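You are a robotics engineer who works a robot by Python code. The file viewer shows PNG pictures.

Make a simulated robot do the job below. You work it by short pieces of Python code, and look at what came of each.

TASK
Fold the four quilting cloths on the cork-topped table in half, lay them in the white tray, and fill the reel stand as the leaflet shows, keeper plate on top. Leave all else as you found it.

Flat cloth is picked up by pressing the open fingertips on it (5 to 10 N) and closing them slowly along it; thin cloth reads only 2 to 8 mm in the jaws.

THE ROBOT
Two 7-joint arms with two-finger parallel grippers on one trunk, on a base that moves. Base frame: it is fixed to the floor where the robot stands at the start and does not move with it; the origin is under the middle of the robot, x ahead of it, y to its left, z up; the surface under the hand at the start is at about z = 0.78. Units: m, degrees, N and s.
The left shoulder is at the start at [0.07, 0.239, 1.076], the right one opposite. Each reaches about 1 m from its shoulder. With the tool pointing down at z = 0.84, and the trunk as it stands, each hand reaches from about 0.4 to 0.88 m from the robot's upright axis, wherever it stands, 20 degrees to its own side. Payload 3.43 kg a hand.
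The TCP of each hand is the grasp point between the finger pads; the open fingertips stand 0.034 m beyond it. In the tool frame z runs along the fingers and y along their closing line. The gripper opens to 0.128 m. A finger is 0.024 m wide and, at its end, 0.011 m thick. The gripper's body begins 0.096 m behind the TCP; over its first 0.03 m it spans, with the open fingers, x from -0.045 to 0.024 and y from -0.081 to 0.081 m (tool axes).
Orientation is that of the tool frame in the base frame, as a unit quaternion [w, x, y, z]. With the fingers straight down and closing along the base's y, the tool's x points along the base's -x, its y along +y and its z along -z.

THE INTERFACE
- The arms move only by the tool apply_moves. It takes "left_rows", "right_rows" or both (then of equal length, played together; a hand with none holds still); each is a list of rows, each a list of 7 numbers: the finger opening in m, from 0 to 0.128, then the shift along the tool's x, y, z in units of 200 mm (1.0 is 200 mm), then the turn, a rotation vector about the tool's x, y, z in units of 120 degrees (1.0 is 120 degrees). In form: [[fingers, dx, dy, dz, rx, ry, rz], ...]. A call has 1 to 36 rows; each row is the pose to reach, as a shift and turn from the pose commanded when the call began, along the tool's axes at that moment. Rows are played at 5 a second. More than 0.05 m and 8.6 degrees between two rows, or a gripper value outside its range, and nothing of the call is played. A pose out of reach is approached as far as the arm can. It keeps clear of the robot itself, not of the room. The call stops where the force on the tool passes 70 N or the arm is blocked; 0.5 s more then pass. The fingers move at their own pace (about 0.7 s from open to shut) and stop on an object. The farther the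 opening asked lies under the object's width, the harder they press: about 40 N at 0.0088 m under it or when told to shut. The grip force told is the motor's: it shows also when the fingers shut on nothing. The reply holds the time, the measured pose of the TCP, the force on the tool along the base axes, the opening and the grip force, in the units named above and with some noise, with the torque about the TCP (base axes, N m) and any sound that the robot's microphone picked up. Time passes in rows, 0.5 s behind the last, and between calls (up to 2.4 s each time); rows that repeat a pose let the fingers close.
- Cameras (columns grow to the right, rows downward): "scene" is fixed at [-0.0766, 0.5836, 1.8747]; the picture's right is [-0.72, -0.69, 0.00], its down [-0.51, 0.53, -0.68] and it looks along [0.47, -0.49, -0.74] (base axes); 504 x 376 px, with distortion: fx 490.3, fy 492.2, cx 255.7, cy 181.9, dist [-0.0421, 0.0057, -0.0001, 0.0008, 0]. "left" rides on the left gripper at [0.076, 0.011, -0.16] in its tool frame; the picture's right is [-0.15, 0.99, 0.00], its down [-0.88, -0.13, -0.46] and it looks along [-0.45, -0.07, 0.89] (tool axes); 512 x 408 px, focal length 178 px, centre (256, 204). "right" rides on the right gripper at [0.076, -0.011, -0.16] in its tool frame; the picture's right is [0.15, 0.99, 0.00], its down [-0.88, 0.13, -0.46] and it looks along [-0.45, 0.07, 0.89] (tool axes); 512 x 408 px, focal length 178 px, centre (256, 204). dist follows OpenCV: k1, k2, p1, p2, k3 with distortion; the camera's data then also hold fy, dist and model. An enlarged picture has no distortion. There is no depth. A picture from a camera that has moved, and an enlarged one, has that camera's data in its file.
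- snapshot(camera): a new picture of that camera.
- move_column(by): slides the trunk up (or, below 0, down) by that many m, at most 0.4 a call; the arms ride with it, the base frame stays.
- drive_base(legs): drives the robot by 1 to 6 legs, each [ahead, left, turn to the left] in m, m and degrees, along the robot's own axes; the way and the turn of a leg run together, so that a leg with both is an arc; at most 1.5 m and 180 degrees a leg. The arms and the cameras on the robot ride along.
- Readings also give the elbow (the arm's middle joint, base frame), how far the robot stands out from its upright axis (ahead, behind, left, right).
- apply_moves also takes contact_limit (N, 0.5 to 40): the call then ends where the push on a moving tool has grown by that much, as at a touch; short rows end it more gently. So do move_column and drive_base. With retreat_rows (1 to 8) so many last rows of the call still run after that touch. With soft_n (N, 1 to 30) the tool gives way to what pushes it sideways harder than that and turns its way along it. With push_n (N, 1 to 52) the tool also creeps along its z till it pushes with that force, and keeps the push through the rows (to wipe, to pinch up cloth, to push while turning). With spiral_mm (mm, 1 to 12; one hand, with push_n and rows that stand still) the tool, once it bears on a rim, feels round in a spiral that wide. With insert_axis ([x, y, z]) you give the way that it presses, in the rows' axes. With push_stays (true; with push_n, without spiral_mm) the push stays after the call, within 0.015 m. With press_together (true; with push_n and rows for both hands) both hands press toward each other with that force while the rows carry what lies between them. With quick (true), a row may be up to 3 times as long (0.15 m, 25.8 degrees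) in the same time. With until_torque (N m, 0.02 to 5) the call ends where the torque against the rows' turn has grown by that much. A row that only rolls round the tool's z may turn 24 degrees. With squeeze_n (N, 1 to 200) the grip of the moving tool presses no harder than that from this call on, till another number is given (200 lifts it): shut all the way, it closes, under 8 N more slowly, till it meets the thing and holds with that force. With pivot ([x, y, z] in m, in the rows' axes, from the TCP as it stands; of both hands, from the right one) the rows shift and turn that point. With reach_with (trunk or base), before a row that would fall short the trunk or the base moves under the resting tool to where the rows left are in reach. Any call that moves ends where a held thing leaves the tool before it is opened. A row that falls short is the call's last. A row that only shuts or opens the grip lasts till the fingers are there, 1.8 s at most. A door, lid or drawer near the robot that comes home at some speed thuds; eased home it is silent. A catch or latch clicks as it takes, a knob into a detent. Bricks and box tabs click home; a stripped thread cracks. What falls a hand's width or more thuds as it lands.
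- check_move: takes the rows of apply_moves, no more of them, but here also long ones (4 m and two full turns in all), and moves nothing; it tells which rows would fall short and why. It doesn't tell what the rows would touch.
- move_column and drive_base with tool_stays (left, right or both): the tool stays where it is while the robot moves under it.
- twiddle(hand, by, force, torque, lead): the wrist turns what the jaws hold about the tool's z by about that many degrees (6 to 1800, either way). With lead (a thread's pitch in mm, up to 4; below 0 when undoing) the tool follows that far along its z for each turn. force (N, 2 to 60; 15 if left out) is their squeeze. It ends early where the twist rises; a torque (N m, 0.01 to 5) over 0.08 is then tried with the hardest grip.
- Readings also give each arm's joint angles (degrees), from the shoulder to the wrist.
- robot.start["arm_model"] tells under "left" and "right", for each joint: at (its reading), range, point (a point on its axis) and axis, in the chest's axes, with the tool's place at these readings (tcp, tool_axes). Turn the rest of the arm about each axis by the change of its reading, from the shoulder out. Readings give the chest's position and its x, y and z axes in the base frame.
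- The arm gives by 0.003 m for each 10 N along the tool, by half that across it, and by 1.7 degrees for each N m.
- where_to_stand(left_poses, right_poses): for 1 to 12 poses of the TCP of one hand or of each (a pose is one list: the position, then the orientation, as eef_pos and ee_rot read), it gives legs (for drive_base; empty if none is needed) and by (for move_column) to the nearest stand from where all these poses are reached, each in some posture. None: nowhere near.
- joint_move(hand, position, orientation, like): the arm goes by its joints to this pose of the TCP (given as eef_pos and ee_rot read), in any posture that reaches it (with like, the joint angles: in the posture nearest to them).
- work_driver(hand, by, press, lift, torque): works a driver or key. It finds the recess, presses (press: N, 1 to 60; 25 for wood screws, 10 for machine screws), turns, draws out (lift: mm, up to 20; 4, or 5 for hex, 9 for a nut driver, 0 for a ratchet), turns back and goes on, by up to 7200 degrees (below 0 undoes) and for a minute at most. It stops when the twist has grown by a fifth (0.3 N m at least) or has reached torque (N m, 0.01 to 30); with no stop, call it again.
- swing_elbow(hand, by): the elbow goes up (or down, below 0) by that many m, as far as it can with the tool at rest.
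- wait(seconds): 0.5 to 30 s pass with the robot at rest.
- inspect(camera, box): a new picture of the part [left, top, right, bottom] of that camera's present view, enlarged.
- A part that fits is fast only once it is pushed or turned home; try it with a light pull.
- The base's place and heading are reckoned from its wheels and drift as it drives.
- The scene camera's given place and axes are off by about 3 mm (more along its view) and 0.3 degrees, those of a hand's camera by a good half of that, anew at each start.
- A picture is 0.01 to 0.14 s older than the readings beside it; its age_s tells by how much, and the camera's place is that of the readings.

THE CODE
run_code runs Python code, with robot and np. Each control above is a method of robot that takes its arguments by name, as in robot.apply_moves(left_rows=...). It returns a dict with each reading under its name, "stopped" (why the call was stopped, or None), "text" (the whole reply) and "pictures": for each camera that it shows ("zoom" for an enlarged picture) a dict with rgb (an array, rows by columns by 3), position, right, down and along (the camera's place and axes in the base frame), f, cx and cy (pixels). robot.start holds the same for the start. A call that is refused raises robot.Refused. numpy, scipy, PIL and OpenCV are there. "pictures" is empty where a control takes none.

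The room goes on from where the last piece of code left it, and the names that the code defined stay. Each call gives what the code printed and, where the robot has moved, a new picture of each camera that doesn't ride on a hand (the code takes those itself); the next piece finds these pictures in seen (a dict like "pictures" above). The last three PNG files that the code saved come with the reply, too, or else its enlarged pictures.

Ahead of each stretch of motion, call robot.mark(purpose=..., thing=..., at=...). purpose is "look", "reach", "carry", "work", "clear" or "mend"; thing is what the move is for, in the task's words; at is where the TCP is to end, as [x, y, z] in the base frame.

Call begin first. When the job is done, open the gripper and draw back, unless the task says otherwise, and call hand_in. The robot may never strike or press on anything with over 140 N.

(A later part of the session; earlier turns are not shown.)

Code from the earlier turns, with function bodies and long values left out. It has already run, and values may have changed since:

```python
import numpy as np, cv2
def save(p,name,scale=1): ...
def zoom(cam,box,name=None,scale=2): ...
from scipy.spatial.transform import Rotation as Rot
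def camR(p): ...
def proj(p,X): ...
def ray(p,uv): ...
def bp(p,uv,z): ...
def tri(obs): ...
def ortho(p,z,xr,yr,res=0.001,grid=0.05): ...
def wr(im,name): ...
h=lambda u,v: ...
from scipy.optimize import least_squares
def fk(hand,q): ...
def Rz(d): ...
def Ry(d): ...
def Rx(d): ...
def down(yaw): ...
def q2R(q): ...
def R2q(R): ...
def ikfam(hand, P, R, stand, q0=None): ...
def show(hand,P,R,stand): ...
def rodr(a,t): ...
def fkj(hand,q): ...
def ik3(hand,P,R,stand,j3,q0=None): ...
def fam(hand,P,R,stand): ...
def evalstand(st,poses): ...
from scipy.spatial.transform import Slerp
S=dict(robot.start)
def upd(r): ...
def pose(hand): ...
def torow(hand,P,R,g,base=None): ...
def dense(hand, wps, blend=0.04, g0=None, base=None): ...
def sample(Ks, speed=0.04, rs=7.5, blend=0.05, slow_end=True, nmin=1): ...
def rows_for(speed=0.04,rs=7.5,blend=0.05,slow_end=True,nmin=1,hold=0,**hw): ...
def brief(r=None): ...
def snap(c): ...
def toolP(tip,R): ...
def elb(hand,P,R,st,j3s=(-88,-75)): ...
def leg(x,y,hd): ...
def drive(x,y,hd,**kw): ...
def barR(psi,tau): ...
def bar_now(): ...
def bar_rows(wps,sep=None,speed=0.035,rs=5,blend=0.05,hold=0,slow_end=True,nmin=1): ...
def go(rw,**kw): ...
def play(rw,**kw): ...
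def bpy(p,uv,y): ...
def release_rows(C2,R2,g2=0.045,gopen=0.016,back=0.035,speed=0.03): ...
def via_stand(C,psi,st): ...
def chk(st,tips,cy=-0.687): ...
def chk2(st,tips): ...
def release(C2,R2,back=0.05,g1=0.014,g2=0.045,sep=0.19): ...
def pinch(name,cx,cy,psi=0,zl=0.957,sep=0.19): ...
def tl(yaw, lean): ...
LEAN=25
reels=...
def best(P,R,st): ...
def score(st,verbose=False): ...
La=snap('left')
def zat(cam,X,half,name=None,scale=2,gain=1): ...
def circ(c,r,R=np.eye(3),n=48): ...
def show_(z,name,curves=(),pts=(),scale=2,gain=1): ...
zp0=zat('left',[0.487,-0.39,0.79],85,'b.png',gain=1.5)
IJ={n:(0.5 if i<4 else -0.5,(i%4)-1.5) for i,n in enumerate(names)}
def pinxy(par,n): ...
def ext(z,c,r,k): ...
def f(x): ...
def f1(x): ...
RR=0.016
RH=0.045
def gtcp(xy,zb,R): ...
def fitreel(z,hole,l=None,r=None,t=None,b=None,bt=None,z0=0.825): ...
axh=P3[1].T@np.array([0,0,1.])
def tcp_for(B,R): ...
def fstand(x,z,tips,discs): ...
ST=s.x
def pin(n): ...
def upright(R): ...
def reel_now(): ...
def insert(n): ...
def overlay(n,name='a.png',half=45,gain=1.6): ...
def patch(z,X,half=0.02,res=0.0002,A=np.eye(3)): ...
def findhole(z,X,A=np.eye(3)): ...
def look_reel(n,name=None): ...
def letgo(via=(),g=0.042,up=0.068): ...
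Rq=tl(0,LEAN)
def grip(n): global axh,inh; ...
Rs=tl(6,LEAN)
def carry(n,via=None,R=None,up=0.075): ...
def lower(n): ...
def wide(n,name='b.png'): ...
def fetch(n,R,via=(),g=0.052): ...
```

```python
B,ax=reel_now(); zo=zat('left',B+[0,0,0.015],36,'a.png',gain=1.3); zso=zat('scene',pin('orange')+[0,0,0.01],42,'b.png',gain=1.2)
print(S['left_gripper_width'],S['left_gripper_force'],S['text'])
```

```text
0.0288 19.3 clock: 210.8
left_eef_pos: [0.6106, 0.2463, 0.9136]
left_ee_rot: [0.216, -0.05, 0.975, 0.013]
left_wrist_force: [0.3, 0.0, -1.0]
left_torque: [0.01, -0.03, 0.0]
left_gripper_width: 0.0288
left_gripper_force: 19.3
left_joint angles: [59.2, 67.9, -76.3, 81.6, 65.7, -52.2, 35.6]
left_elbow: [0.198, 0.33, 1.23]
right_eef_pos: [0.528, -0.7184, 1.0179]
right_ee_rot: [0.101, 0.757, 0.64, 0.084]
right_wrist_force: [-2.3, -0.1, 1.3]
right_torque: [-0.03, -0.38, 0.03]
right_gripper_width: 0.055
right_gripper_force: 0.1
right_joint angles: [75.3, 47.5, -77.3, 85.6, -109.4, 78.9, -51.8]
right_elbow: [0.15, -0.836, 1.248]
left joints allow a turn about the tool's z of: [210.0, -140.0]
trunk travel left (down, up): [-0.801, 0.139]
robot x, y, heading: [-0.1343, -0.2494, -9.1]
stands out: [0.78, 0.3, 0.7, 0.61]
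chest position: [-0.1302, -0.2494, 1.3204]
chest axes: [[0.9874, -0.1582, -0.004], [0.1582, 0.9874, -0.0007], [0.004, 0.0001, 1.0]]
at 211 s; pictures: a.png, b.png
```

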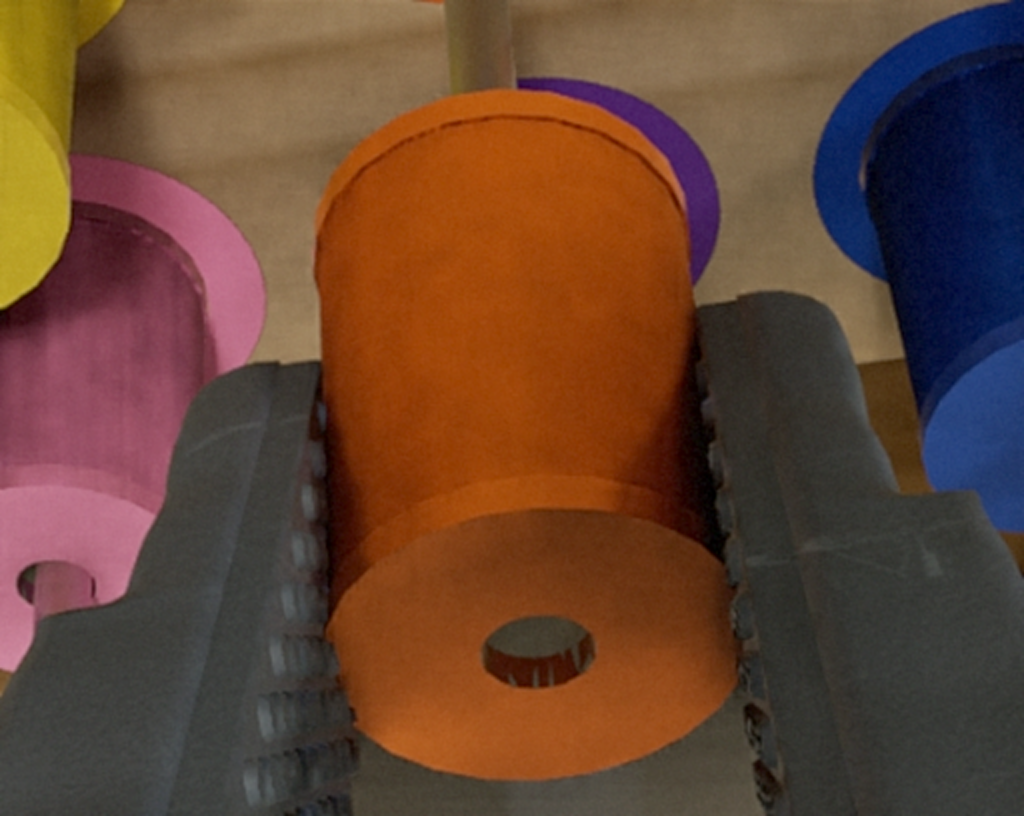

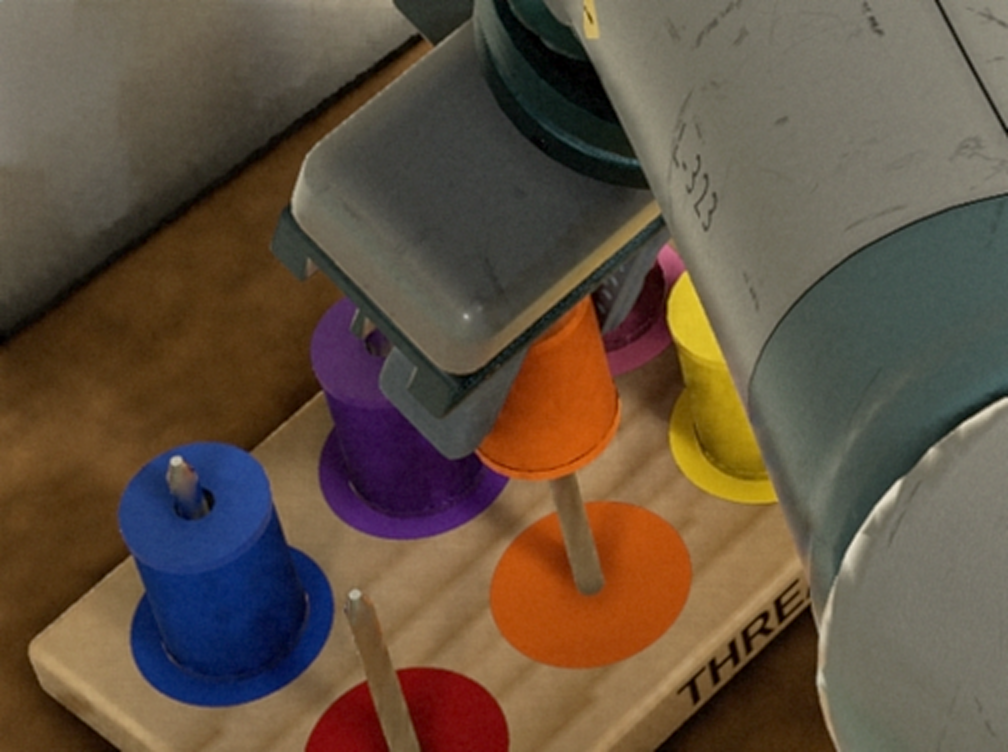

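```python
def extA(z,c,r,k,A):
    uv=(proj(z,circ(c,r,A,n=200))+0.5)*2-0.5
    return {'l':uv[:,0].min(),'r':uv[:,0].max(),'t':uv[:,1].min(),'b':uv[:,1].max()}[k]
P2x=lambda z,X:(proj(z,X)+0.5)*2-0.5
offs=[np.array((177,461))-P2x(zso,pin('blue')),np.array((355,595))-P2x(zso,pin('red'))]
c=pin('orange')-[0,0,ST[4]]; offs.append(np.array([(490+692)/2-(ext(zso,c,ST[5],'l')+ext(zso,c,ST[5],'r'))/2,(502+667)/2-(ext(zso,c,ST[5],'t')+ext(zso,c,ST[5],'b'))/2]))
print(np.round(offs,1)); off=np.mean(offs,0)
def f(x,use=1):
    A=Rot.from_rotvec([x[3],x[4],0]).as_matrix(); B=x[:3]; T=B+A[:,2]*RH
    o=list(P2x(zo,T)-(539,652))+[extA(zo,T,RR,'t',A)-508,extA(zo,T,RR,'b',A)-779,extA(zo,B,RR,'t',A)-89,extA(zo,B,RR,'l',A)-315,extA(zo,B,RR,'r',A)-690,(extA(zo,T,0.0045,'r',A)-extA(zo,T,0.0045,'l',A)-114)*0.3,extA(zo,T,RR,'l',A)-328]
    if use: o+=[extA(zso,B,RR,'b',A)+off[1]-479,extA(zso,B,RR,'r',A)+off[0]-620]
    return o
B,ax=reel_now()
for use in (0,1):
    s=least_squares(f,[*B,0,0],args=(use,),x_scale=[1e-3]*3+[0.02]*2); print((s.x[:3]-B).round(4),(s.x[:3]-pin('orange')).round(4),np.degrees(s.x[3:]).round(1),np.round(s.fun,1),np.sqrt(np.diag(np.linalg.inv(s.jac.T@s.jac))).round(4))
```

```text
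[[32.8 19.2]
 [30.8 19.8]
 [30.4 19.7]]
[-0.0005  0.0005 -0.0047] [-0.0002  0.0006  0.0027] [-0.2  0.5] [ 2.4  0.1  0.3 -1.2  0.7  0.  -0.1  2.  -2.3] [0.0002 0.0001 0.0002 0.0018 0.003 ]
[-0.0004  0.0005 -0.0048] [-0.0001  0.0006  0.0026] [-0.1  0.5] [ 2.3  0.1  0.3 -1.3  1.   0.2 -0.1  2.  -2.2  0.2  0.6] [0.0002 0.0001 0.0002 0.0017 0.0029]
at 211 s; pictures: none, as the robot has not moved
```

```python
p,R_=pose('left'); inh=R_.T@(s.x[:3]-p)
def lower(n,h0=0.004):
    T=pin(n); R_=upright(pose('left')[1])
    play(rows_for(left=[(tcp_for(T+[0,0,h0],R_),R_,0),(tcp_for([T[0],T[1],ST[3]+0.0005],R_),R_,0)],speed=0.008,blend=0.001),contact_limit=5)
    B,ax=reel_now(); print('down',(B-T).round(4),'above base',round(B[2]-ST[3],4),ax.round(3),S['left_wrist_force'],S['stopped'],S['clock'])
    return B[2]-ST[3]<0.003
lower('orange',0.001); overlay('orange','a.png')
Rr_=tl(-20,LEAN); Pr=gtcp(reels['red'],0.78,Rr_); p,R_=pose('left')
wred=[(p+[0,0,0.078],None,0.04),([0.50,0.0,0.93],tl(-10,LEAN),0.055),([0.52,-0.36,0.93],Rr_,0.055),(Pr-0.075*Rr_[:,2],Rr_,0.055)]
rw=rows_for(left=wred+[(Pr,Rr_,0.055)],speed=0.04,blend=0.05); print(len(rw['left_rows']),robot.check_move(**rw)['text'])
```

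```text
down [ 0.0002 -0.0008 -0.06  ] above base 0.0005 [-0.001  0.003  1.   ] [0.2, 0.2, 0.3] None 214.0
24 every row is in reach
at 214 s; pictures: scene, a.png
```

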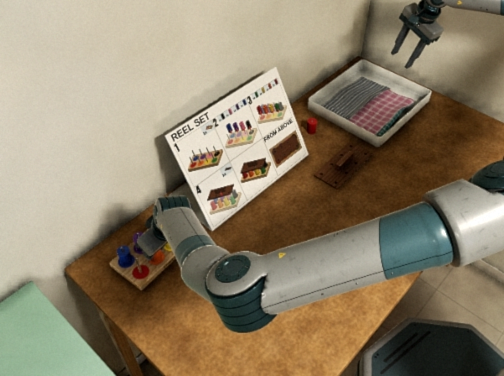

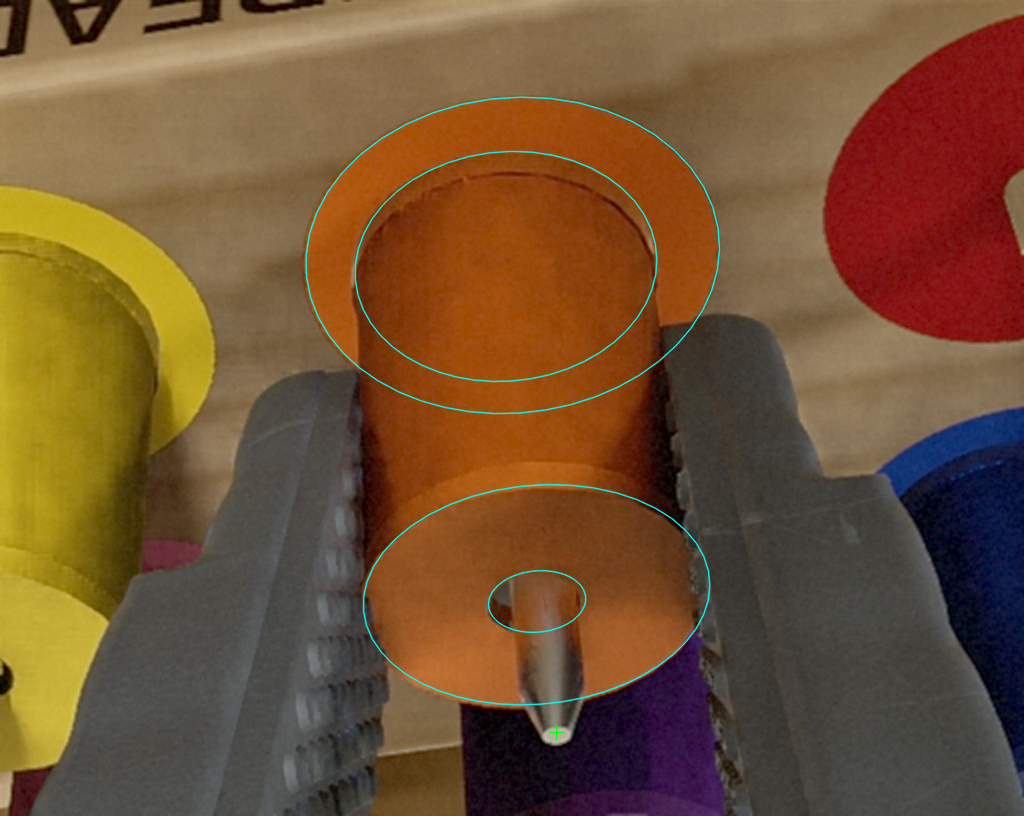

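```python
Rr_=tl(-15,35); Pr=gtcp(reels['red'],0.78,Rr_); p,R_=pose('left')
wred=[(p+[0,0,0.075],None,0.04),([0.52,0.0,0.93],tl(-5,30),0.055),([0.53,-0.35,0.915],Rr_,0.055),(Pr-0.07*Rr_[:,2],Rr_,0.055)]
rw=rows_for(left=wred+[(Pr,Rr_,0.055)],speed=0.04,blend=0.03); c=robot.check_move(**rw)['text']; print(c)
if c.startswith('every'):
    robot.mark(purpose='clear',thing='orange reel on its pin',at=(p+[0,0,0.075]).tolist())
    play(dict(left_rows=[[0.040,0,0,0,0,0,0]]))
    robot.mark(purpose='reach',thing='red reel',at=Pr.tolist())
    p,R_=pose('left')
    go(rows_for(left=[(p+[0,0,0.09],None,0.04)]+wred[1:],speed=0.04,blend=0.03)); brief()
    o=look_reel('red','a.png'); L=snap('left'); save(L,'b.png',2); zoom('scene',[260,90,370,190],'c.png')
```

```text
every row is in reach
left [0.6023, -0.4264, 0.8785] F [0.8, 1.7, -1.2] w 0.055 gf 0.1 elb [0.348, -0.076, 1.12] q [62, 5, -82, 71, 30, -69, 67]
right [0.5278, -0.72, 1.0173] F [-2.8, -0.3, 0.4] w 0.055 gf 0.0 elb [0.149, -0.836, 1.248] q [75, 48, -77, 86, -110, 79, -52]
base [-0.1343, -0.2494, -9.1] chest [-0.1297, -0.2524, 1.32] out [0.79, 0.3, 0.32, 0.62] t 220.4 stopped None
red [ 0.6604 -0.439   0.825 ] 0.71 (256, 184)
at 220 s; pictures: scene, a.png, b.png, c.png
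```

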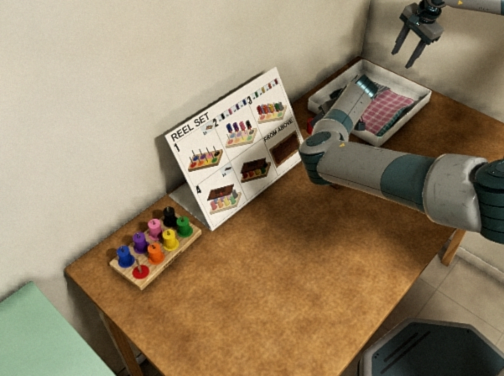

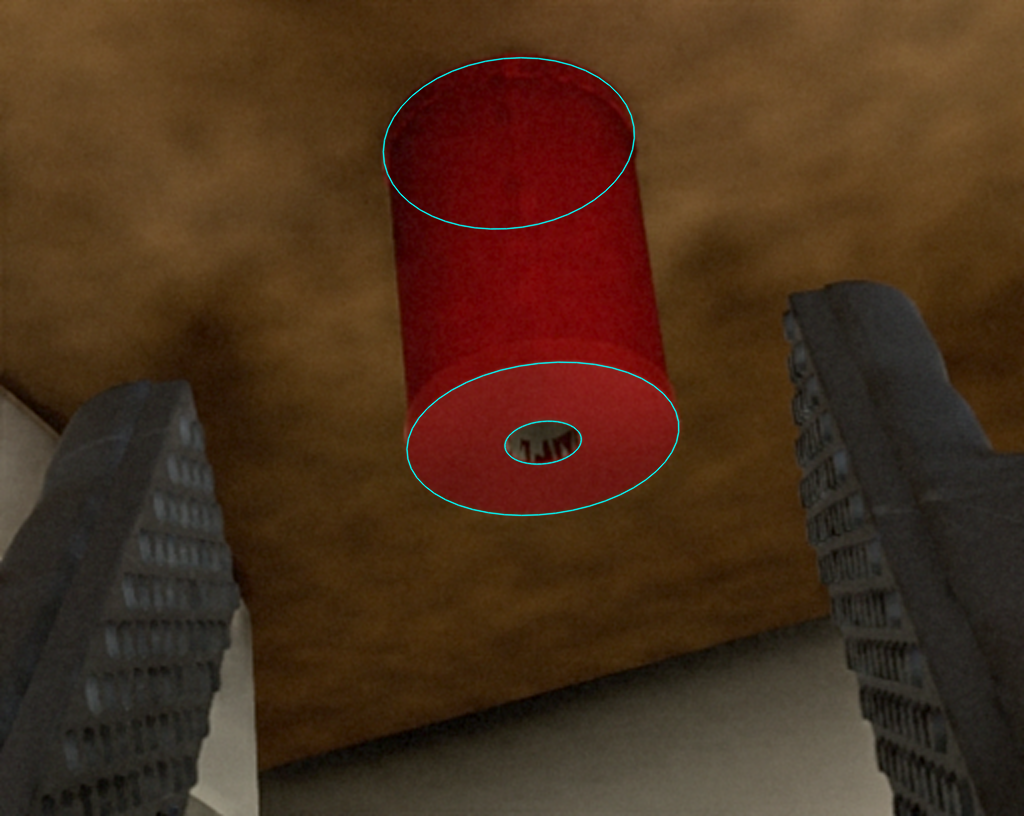

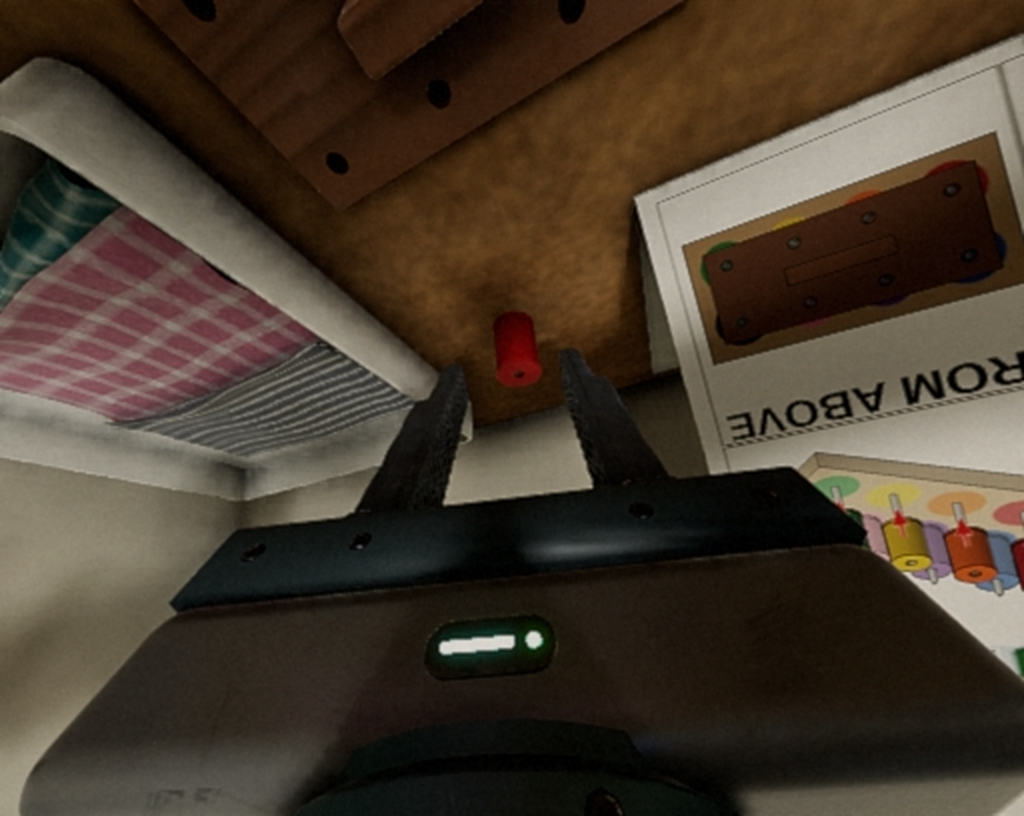

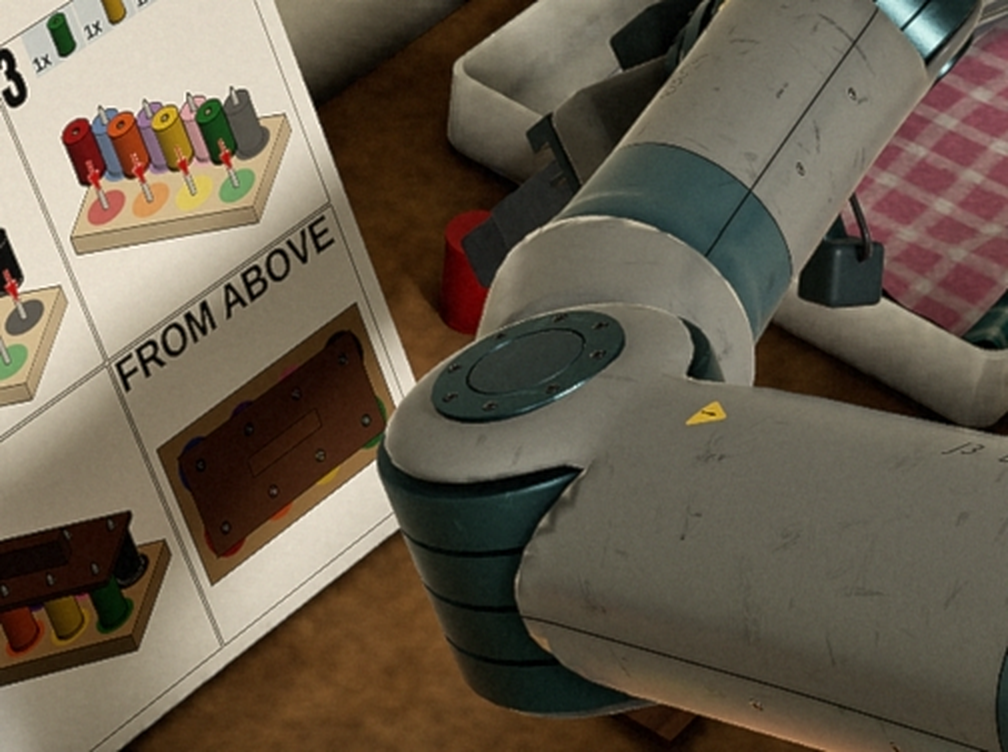

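```python
reels['red']=tuple(o[0][:2])
b0,e=tri([(La,h(531,264)),(L,h(636,196))]); t0=bpy(La,h(960,275),b0[1]); print(b0.round(3),e,t0.round(3))
d=t0-b0; nrm=np.array([-d[2],0,d[0]]); nrm/=np.linalg.norm(nrm)
Rr_=tl(-10,35); Pr=gtcp(reels['red'],0.78,Rr_)
cs=[Pr+Rr_@np.array([x,0.081,z]) for x in(-0.045,0.024) for z in(-0.096,-0.126)]
print([(round(float((c-b0)@nrm),3),round(float(c[1]-b0[1]),3)) for c in cs])
def grip(n,F=30):
    global inh,axh
    play(dict(left_rows=[[0,0,0,0,0,0,0]]*2),squeeze_n=F)
    p,R_=pose('left'); X=np.array([*reels[n],0.825]); z=zat('left',X-[0,0,0.02],42); X2,q=findhole(z,X)
    show_(z,'a.png',[circ(X2,RR),circ(X2,0.0045),circ(X2-[0,0,RH],RR)],gain=1.4)
    inh=R_.T@(X2-[0,0,RH]-p); axh=R_.T@np.array([0,0,1.])
    print(n,'w',S['left_gripper_width'],'gf',S['left_gripper_force'],'moved',(X2-X).round(4),'q',round(q,2),'inh',inh.round(4))
    return 0.026<S['left_gripper_width']<0.033 and q>0.4
if min((c-b0)@nrm for c in cs)>0.015:
    r=go(rows_for(left=[(Pr,Rr_,0.05)],speed=0.022)); print(S['left_wrist_force'],S['left_joint angles'])
    if r and not S['stopped']: grip('red')
```

```text
[ 0.59  -0.344  0.787] [0.0014, 0.0014] [ 0.796 -0.344  1.019]
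[(0.053, -0.01), (0.082, -0.007), (0.068, -0.0), (0.097, 0.003)]
[0.5, 1.9, -1.0] [59.9, -3.8, -81.1, 46.9, 28.9, -57.7, 63.5]
red w 0.0305 gf 27.6 moved [ 0.0004 -0.      0.    ] q 0.74 inh [0.0146 0.     0.0431]
at 223 s; pictures: scene, a.png
```

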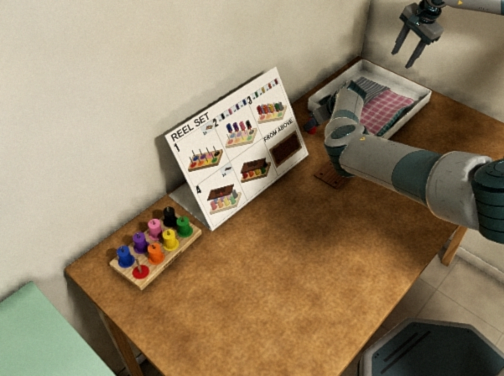

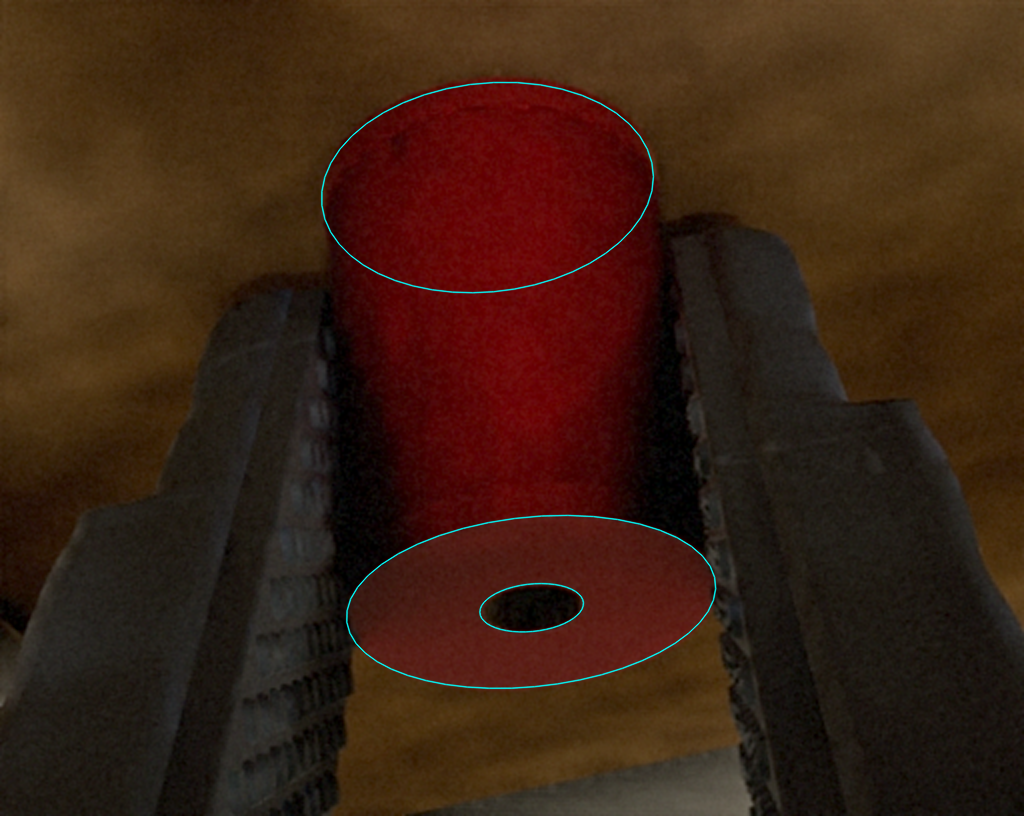

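```python
n='red'; T=pin(n); p,R_=pose('left'); R=upright(tl(6,35))
robot.mark(purpose='carry',thing='red reel onto its pin',at=tcp_for(T-[0,0,0.06],R).tolist())
w=[(p+[-0.01,0,0.05],None,0),(tcp_for([0.555,-0.38,0.865],R_),R_,0),(tcp_for([0.55,0.22,0.895],R),R,0),(tcp_for(T+[0,0,0.032],R),R,0),(tcp_for(T+[0,0,0.012],R),R,0)]
rw=rows_for(left=w,speed=0.036,blend=0.04,hold=1); print(len(rw['left_rows'])); go(rw)
B,ax=reel_now(); print('over',(B-T).round(4),ax.round(3),S['stopped'],S['left_wrist_force'],np.round(S['left_joint angles']))
wide('red'); overlay('red','a.png');
```

```text
27
over [0.0027 0.0004 0.0094] [0.001 0.005 1.   ] None [-0.5, 0.4, -0.7] [ 54.  74. -76.  83.  60. -37.  38.]
at 230 s; pictures: scene, b.png, a.png
```

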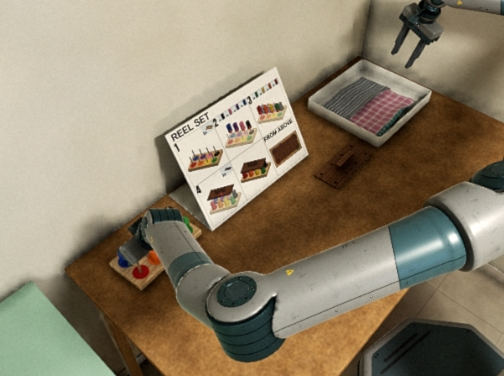

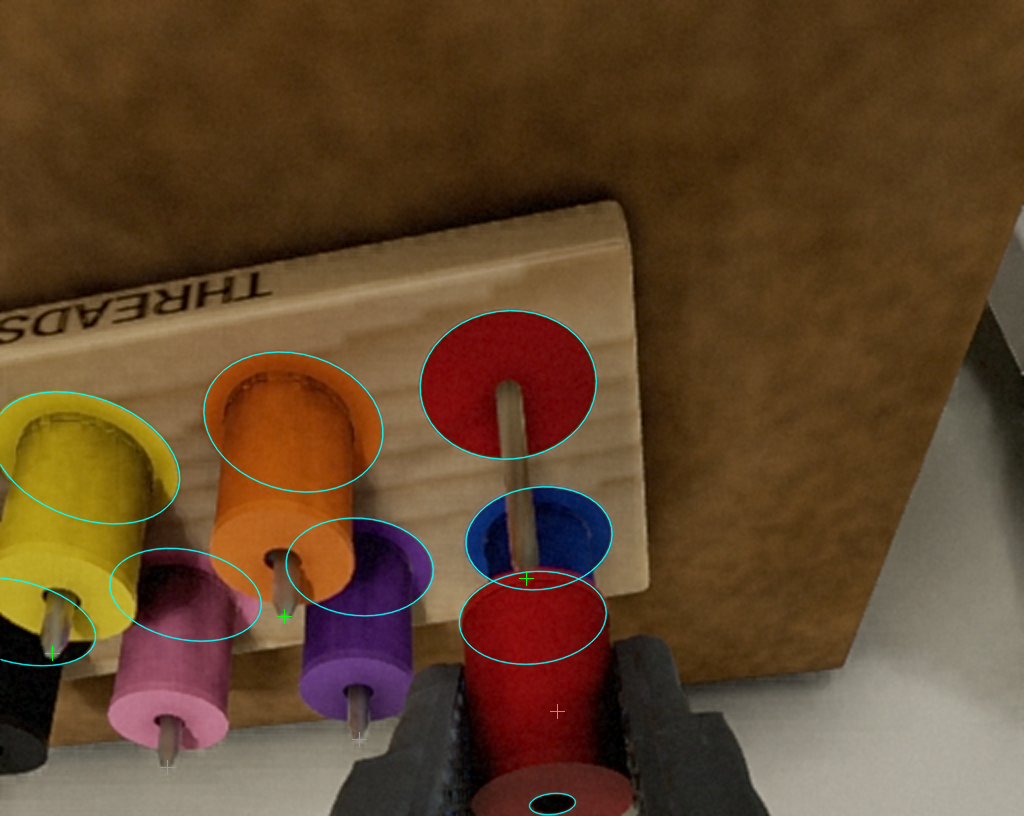

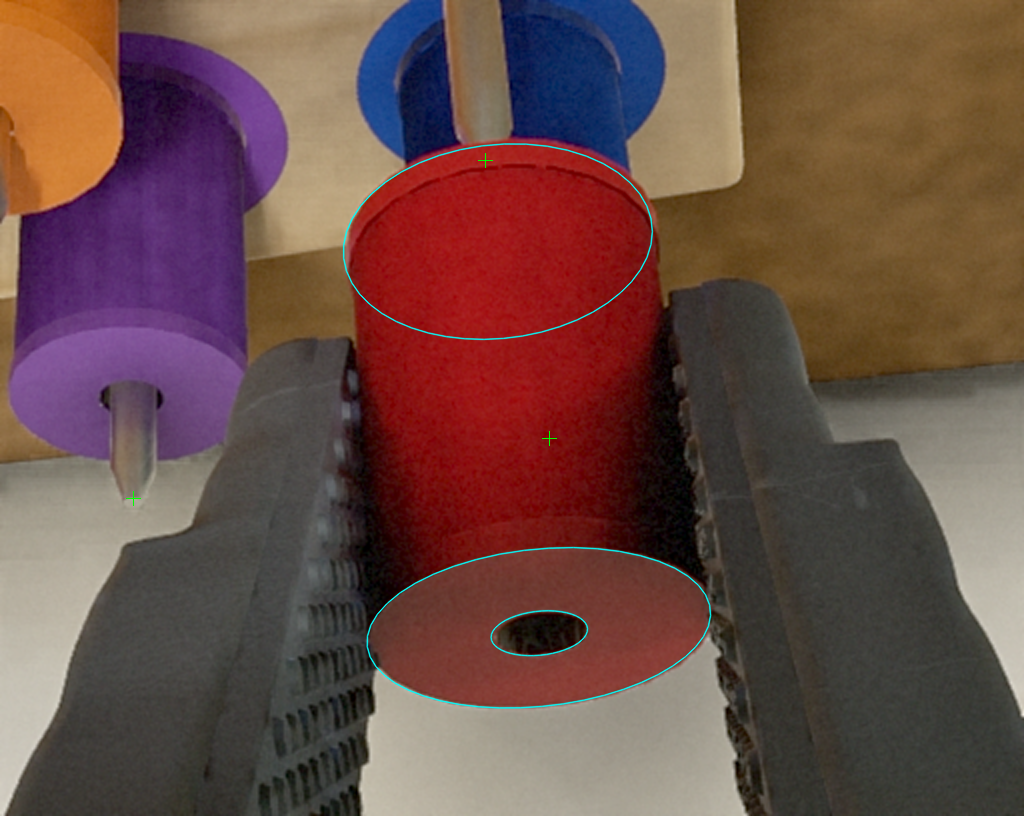

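```python
B,ax=reel_now(); zo=zat('left',B+[0,0,0.024],36,'a.png',gain=1.5); zso=zat('scene',pin('red')+[0,0,-0.005],42,'b.png',gain=1.2)
```

```text
at 230 s; pictures: a.png, b.png
```

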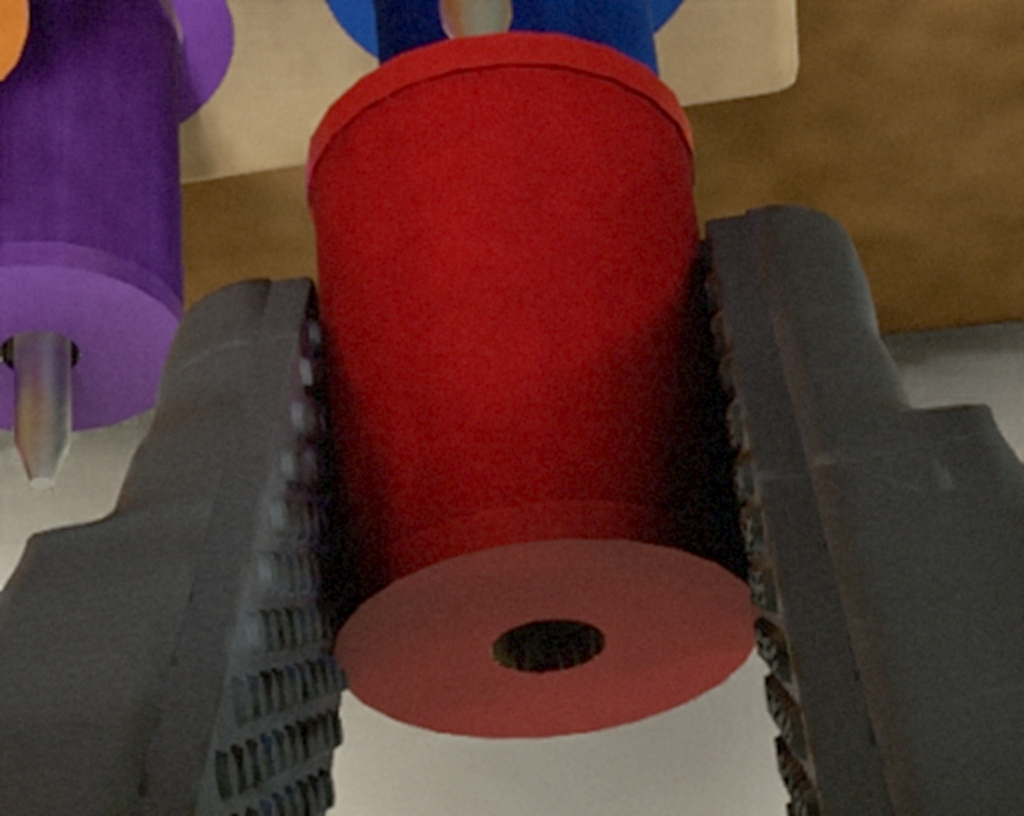

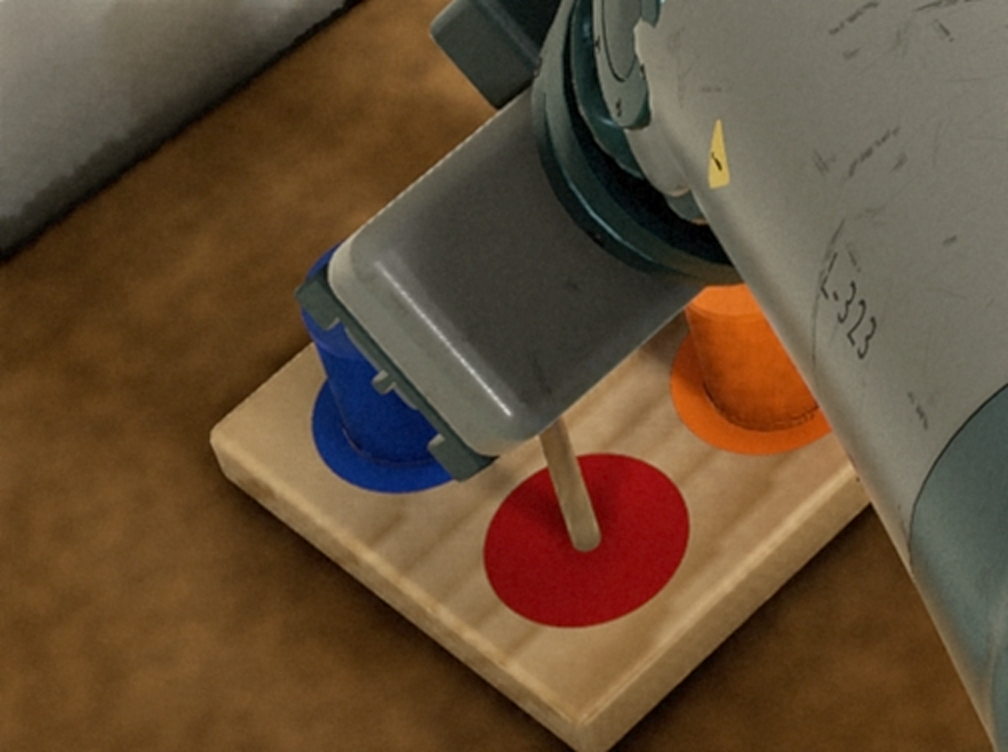

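```python
def f(x,free):
    A=Rot.from_rotvec([x[3],x[4],0]).as_matrix(); B_=x[:3]; T_=B_+A[:,2]*RH
    o=list(P2x(zo,T_)-(549,645))+[extA(zo,T_,RR,'t',A)-538,extA(zo,T_,RR,'b',A)-738,extA(zo,B_,RR,'t',A)-32,extA(zo,B_,RR,'l',A)-307,extA(zo,B_,RR,'r',A)-693,extA(zo,T_,RR,'l',A)-335]
    return o+[(x[3]+ax[1])*free,(x[4]-ax[0])*free]
for free in (0,200):
    s=least_squares(f,[*B,0,0],args=(free,),x_scale=[1e-3]*3+[0.02]*2); print((s.x[:3]-B).round(4),(s.x[:3]-pin('red')).round(4),np.degrees(s.x[3:]).round(1),np.round(s.fun,1))
if np.linalg.norm(s.x[:3]-B)<0.0025:
    p,R_=pose('left'); inh=R_.T@(s.x[:3]-p)
    lower('red',0.004); overlay('red','a.png')
```

```text
[-0.0013  0.0005  0.0006] [0.0014 0.0009 0.01  ] [-0.   0.1] [ 0.8  0.2 -0.1 -0.4  0.3 -0.2  0.1 -0.7  0.   0. ]
[-0.0013  0.0005  0.0006] [0.0014 0.0009 0.01  ] [-0.1  0.1] [ 0.9  0.2 -0.2 -0.3  0.3 -0.3  0.  -0.6  0.8  0.3]
down [-0.0001 -0.0001 -0.0604] above base 0.0001 [0.001 0.005 1.   ] [0.3, -0.7, 0.6] None 233.0
at 233 s; pictures: scene, a.png
```

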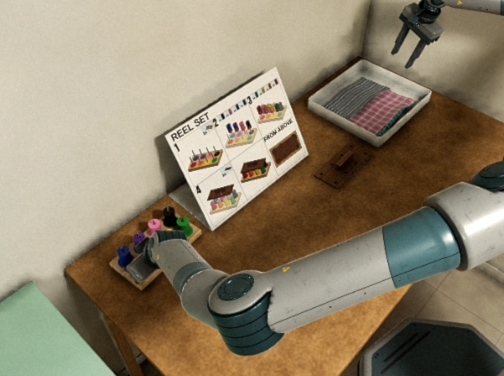

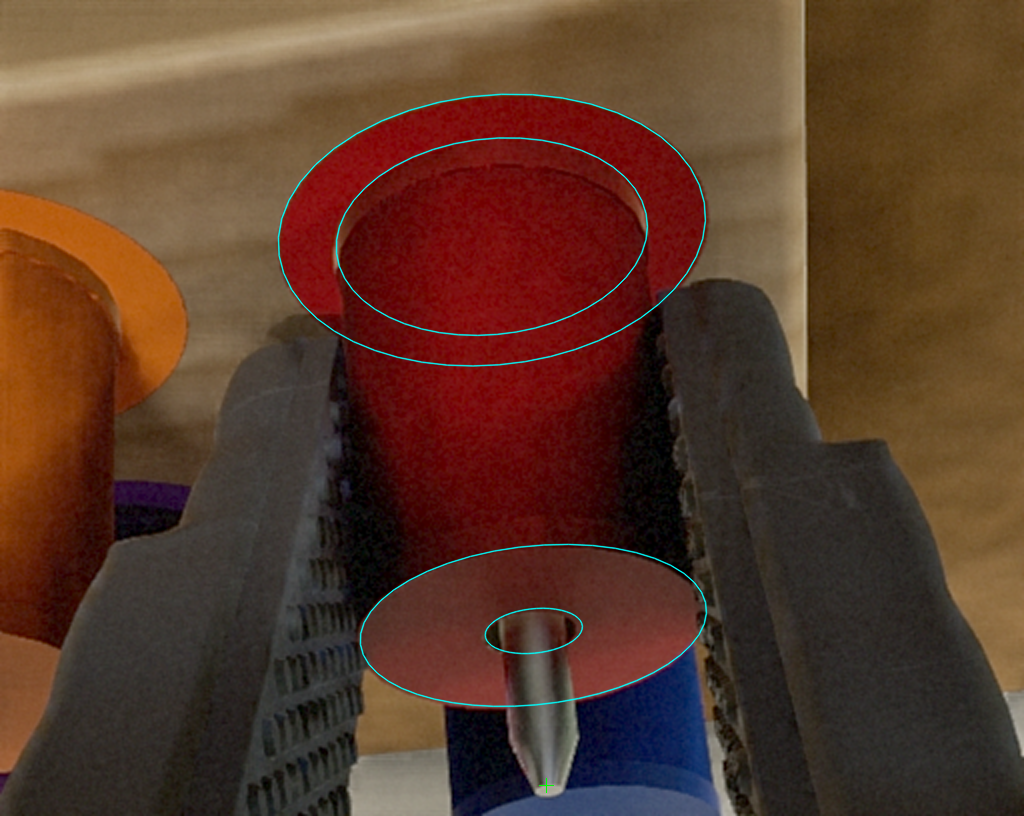

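```python
Rpl=down(-90+3.2); PC=np.array([0.4824,-0.3878,0.786])
p,R_=pose('left')
Rmid=Slerp([0,1],Rot.from_matrix([R_,Rpl]))(0.5).as_matrix()
w=[(p+[0,0,0.08],None,0.04),([0.53,-0.04,0.93],Rmid,0.04),(PC+[0,0,0.10],Rpl,0.04)]
rw=rows_for(left=w+[(PC+[0,0,0.038],Rpl,0.04)],speed=0.04,blend=0.03); c=robot.check_move(**rw)['text']; print(c,len(rw['left_rows']))
if c.startswith('every'):
    robot.mark(purpose='clear',thing='red reel on its pin',at=(p+[0,0,0.08]).tolist())
    play(dict(left_rows=[[0.040,0,0,0,0,0,0]]))
    robot.mark(purpose='reach',thing='keeper plate',at=(PC+[0,0,0.038]).tolist())
    go(rows_for(left=w,speed=0.04,blend=0.03)); brief()
    zp1=zat('left',PC+[0,0.02,0],95,'a.png',gain=1.5); zat('scene',[0.645,0.222,0.83],55,'c.png')
```

```text
every row is in reach 23
left [0.4835, -0.388, 0.8867] F [-1.2, 9.3, -2.8] w 0.0396 gf 0.0 elb [0.376, -0.068, 1.184] q [72, 7, -91, 74, 73, -81, -9]
right [0.5278, -0.72, 1.0173] F [-2.2, -0.1, 0.7] w 0.055 gf 0.0 elb [0.149, -0.836, 1.249] q [75, 48, -77, 86, -110, 79, -52]
base [-0.1343, -0.2494, -9.1] chest [-0.1297, -0.2524, 1.3205] out [0.78, 0.3, 0.33, 0.62] t 239.1 stopped None
at 239 s; pictures: scene, a.png, c.png
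```

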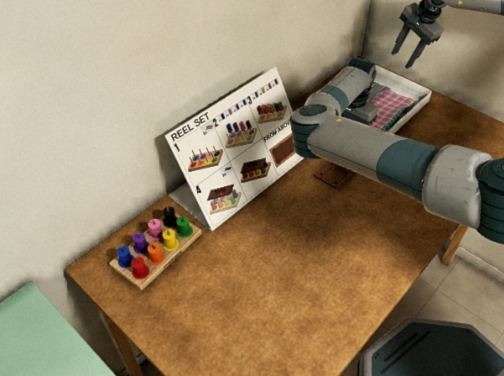

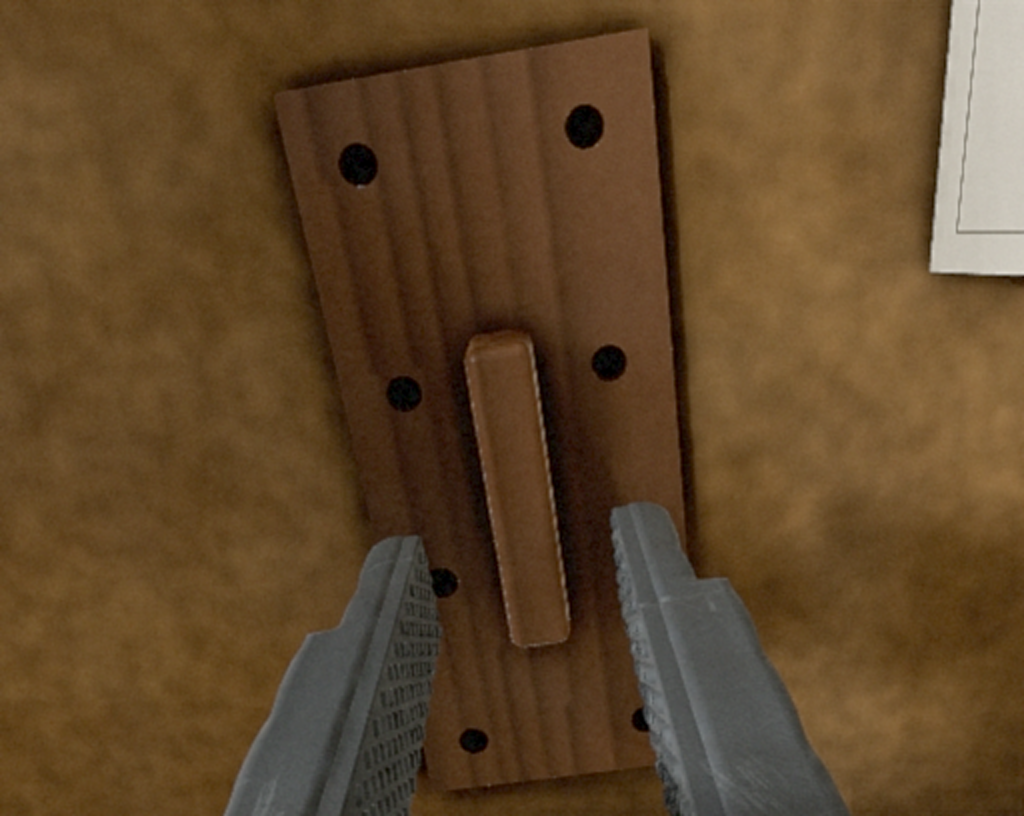

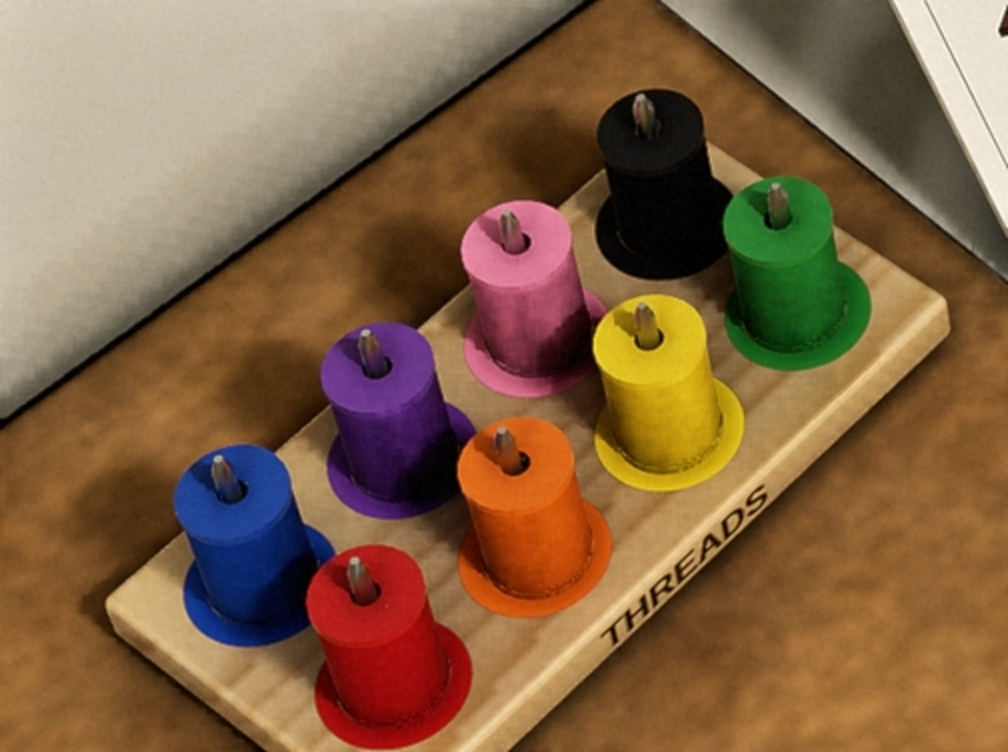

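```python
def fitplate(z,obs,x0,tilt=False):
    def hp(x,n):
        i,j=IJ[n]; A=Rot.from_rotvec([x[4],x[5],0]).as_matrix()@Rz(x[3]); return x[:3]+A@np.array([i*0.055,j*0.055,0])
    def f(x):
        o=[]
        for n,uv in obs.items(): o+=list(P2x(z,hp(x,n))-uv)
        return o+[x[4]*(0 if tilt else 1e5),x[5]*(0 if tilt else 1e5)]
    s=least_squares(f,[*x0,0,0],x_scale=[1e-3]*3+[1,0.02,0.02]); return s.x,np.round(s.fun,1)
x,e=fitplate(zp1,dict(red=(358,163),orange=(404,393),green=(474,741),blue=(584,125),purple=(608,362)),[*PC,3.2]); print(x.round(4),e)
print('handle end',tri([(zp0,h(516,531)),(zp1,h(541,645))]),'width',np.linalg.norm(bp(zp1,h(509,635),0.81)-bp(zp1,h(570,628),0.81)))
Rpl=down(-90+x[3]); PC=x[:3].copy()
if 0.783<PC[2]<0.789:
    go(rows_for(left=[(PC+[0,0,0.034+0.003],Rpl,0.036)],speed=0.02)); print(pose('left')[0],S['left_wrist_force'])
    play(dict(left_rows=[[0,0,0,0,0,0,0]]*2),squeeze_n=40); brief()
    zp2=zat('left',PC+[0,0.01,0],110,'a.png',gain=1.6); Pp2=pose('left')
```

```text
[ 0.4824 -0.3874  0.7857  3.2019 -0.      0.    ] [-0.7  0.4 -0.4  0.1 -0.3 -0.7  0.3  0.1  1.  -0.  -0.   0. ]
handle end (array([ 0.484246  , -0.4285796 ,  0.80772911]), [0.0, 0.0]) width 0.016711954328859843
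[ 0.4825 -0.3872  0.8229] [-0.5, 9.4, -2.2]
left [0.4827, -0.3876, 0.8225] F [-0.8, 9.4, -2.4] w 0.0149 gf 39.8 elb [0.361, -0.08, 1.149] q [67, 5, -93, 68, 70, -77, -12]
right [0.5279, -0.72, 1.0173] F [-2.2, -0.1, 0.6] w 0.055 gf 0.0 elb [0.149, -0.836, 1.249] q [75, 48, -77, 86, -110, 79, -52]
base [-0.1343, -0.2494, -9.1] chest [-0.1297, -0.2525, 1.3205] out [0.78, 0.3, 0.32, 0.62] t 241.3 stopped None
at 241 s; pictures: scene, a.png
```

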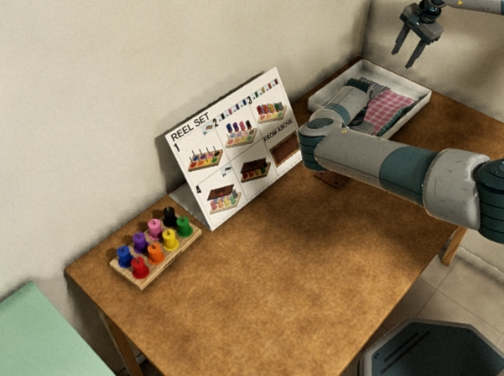

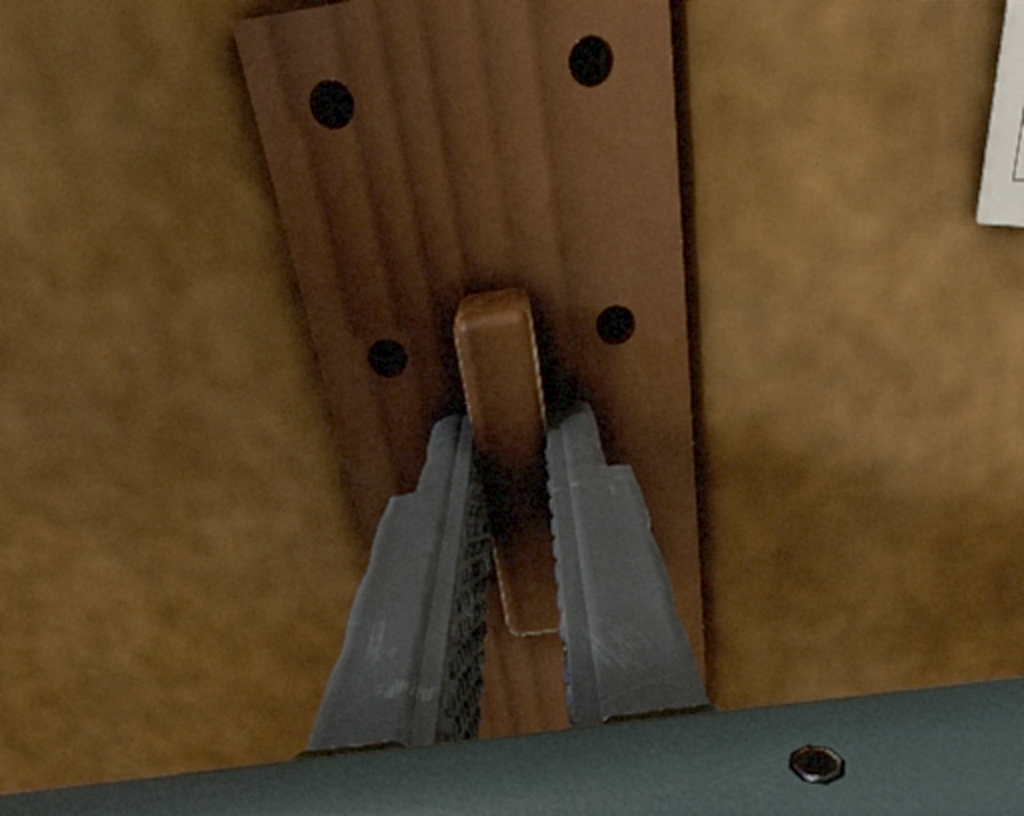

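```python
x,e=fitplate(zp2,dict(red=(332,104),orange=(387,358),blue=(591,60),purple=(616,324)),[*PC,3.2]); print(x.round(4),e)
p,R_=Pp2; pin_t=R_.T@(x[:3]-p); pR_t=R_.T@Rz(x[3]); print(pin_t.round(4))
def plate_tcp(C,yaw):
    R=Rz(yaw)@pR_t.T; return np.array(C)-R@pin_t,R
def plate_now():
    p,R_=pose('left'); return p+R_@pin_t,R_@pR_t
SC=np.array([ST[0],ST[1],0.0]); TH=0.0057
Pf,Rf=plate_tcp(SC+[0,0,0.8455+TH],ST[2])
robot.mark(purpose='carry',thing='keeper plate onto the reel stand',at=Pf.tolist())
w=[(p+[0,0,0.06],None,0),(plate_tcp([0.545,0.12,0.895],ST[2])[0],Rf,0),(plate_tcp([0.595,0.205,0.895],ST[2])[0],Rf,0)]
go(rows_for(left=w,speed=0.035,blend=0.05,hold=1)); brief()
zp3=zat('left',SC+[-0.025,0.02,0.87],135,'a.png',gain=1.4); Pp3=pose('left')
```

```text
[ 0.4826 -0.3881  0.7856  3.2149 -0.      0.    ] [-0.6 -0.2  0.8 -0.2  0.1  0.2 -0.3  0.3 -0.   0. ]
[-0.0006 -0.0002  0.0369]
left [0.5962, 0.206, 0.9316] F [-0.8, 8.9, -3.0] w 0.0149 gf 39.8 elb [0.27, 0.277, 1.251] q [74, 58, -87, 67, 86, -76, -65]
right [0.5281, -0.7185, 1.0179] F [-1.9, -0.4, 0.3] w 0.055 gf 0.1 elb [0.149, -0.836, 1.249] q [75, 48, -77, 86, -110, 79, -52]
base [-0.1343, -0.2494, -9.1] chest [-0.1297, -0.2497, 1.3208] out [0.78, 0.3, 0.66, 0.61] t 246.8 stopped None
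at 247 s; pictures: scene, a.png
```

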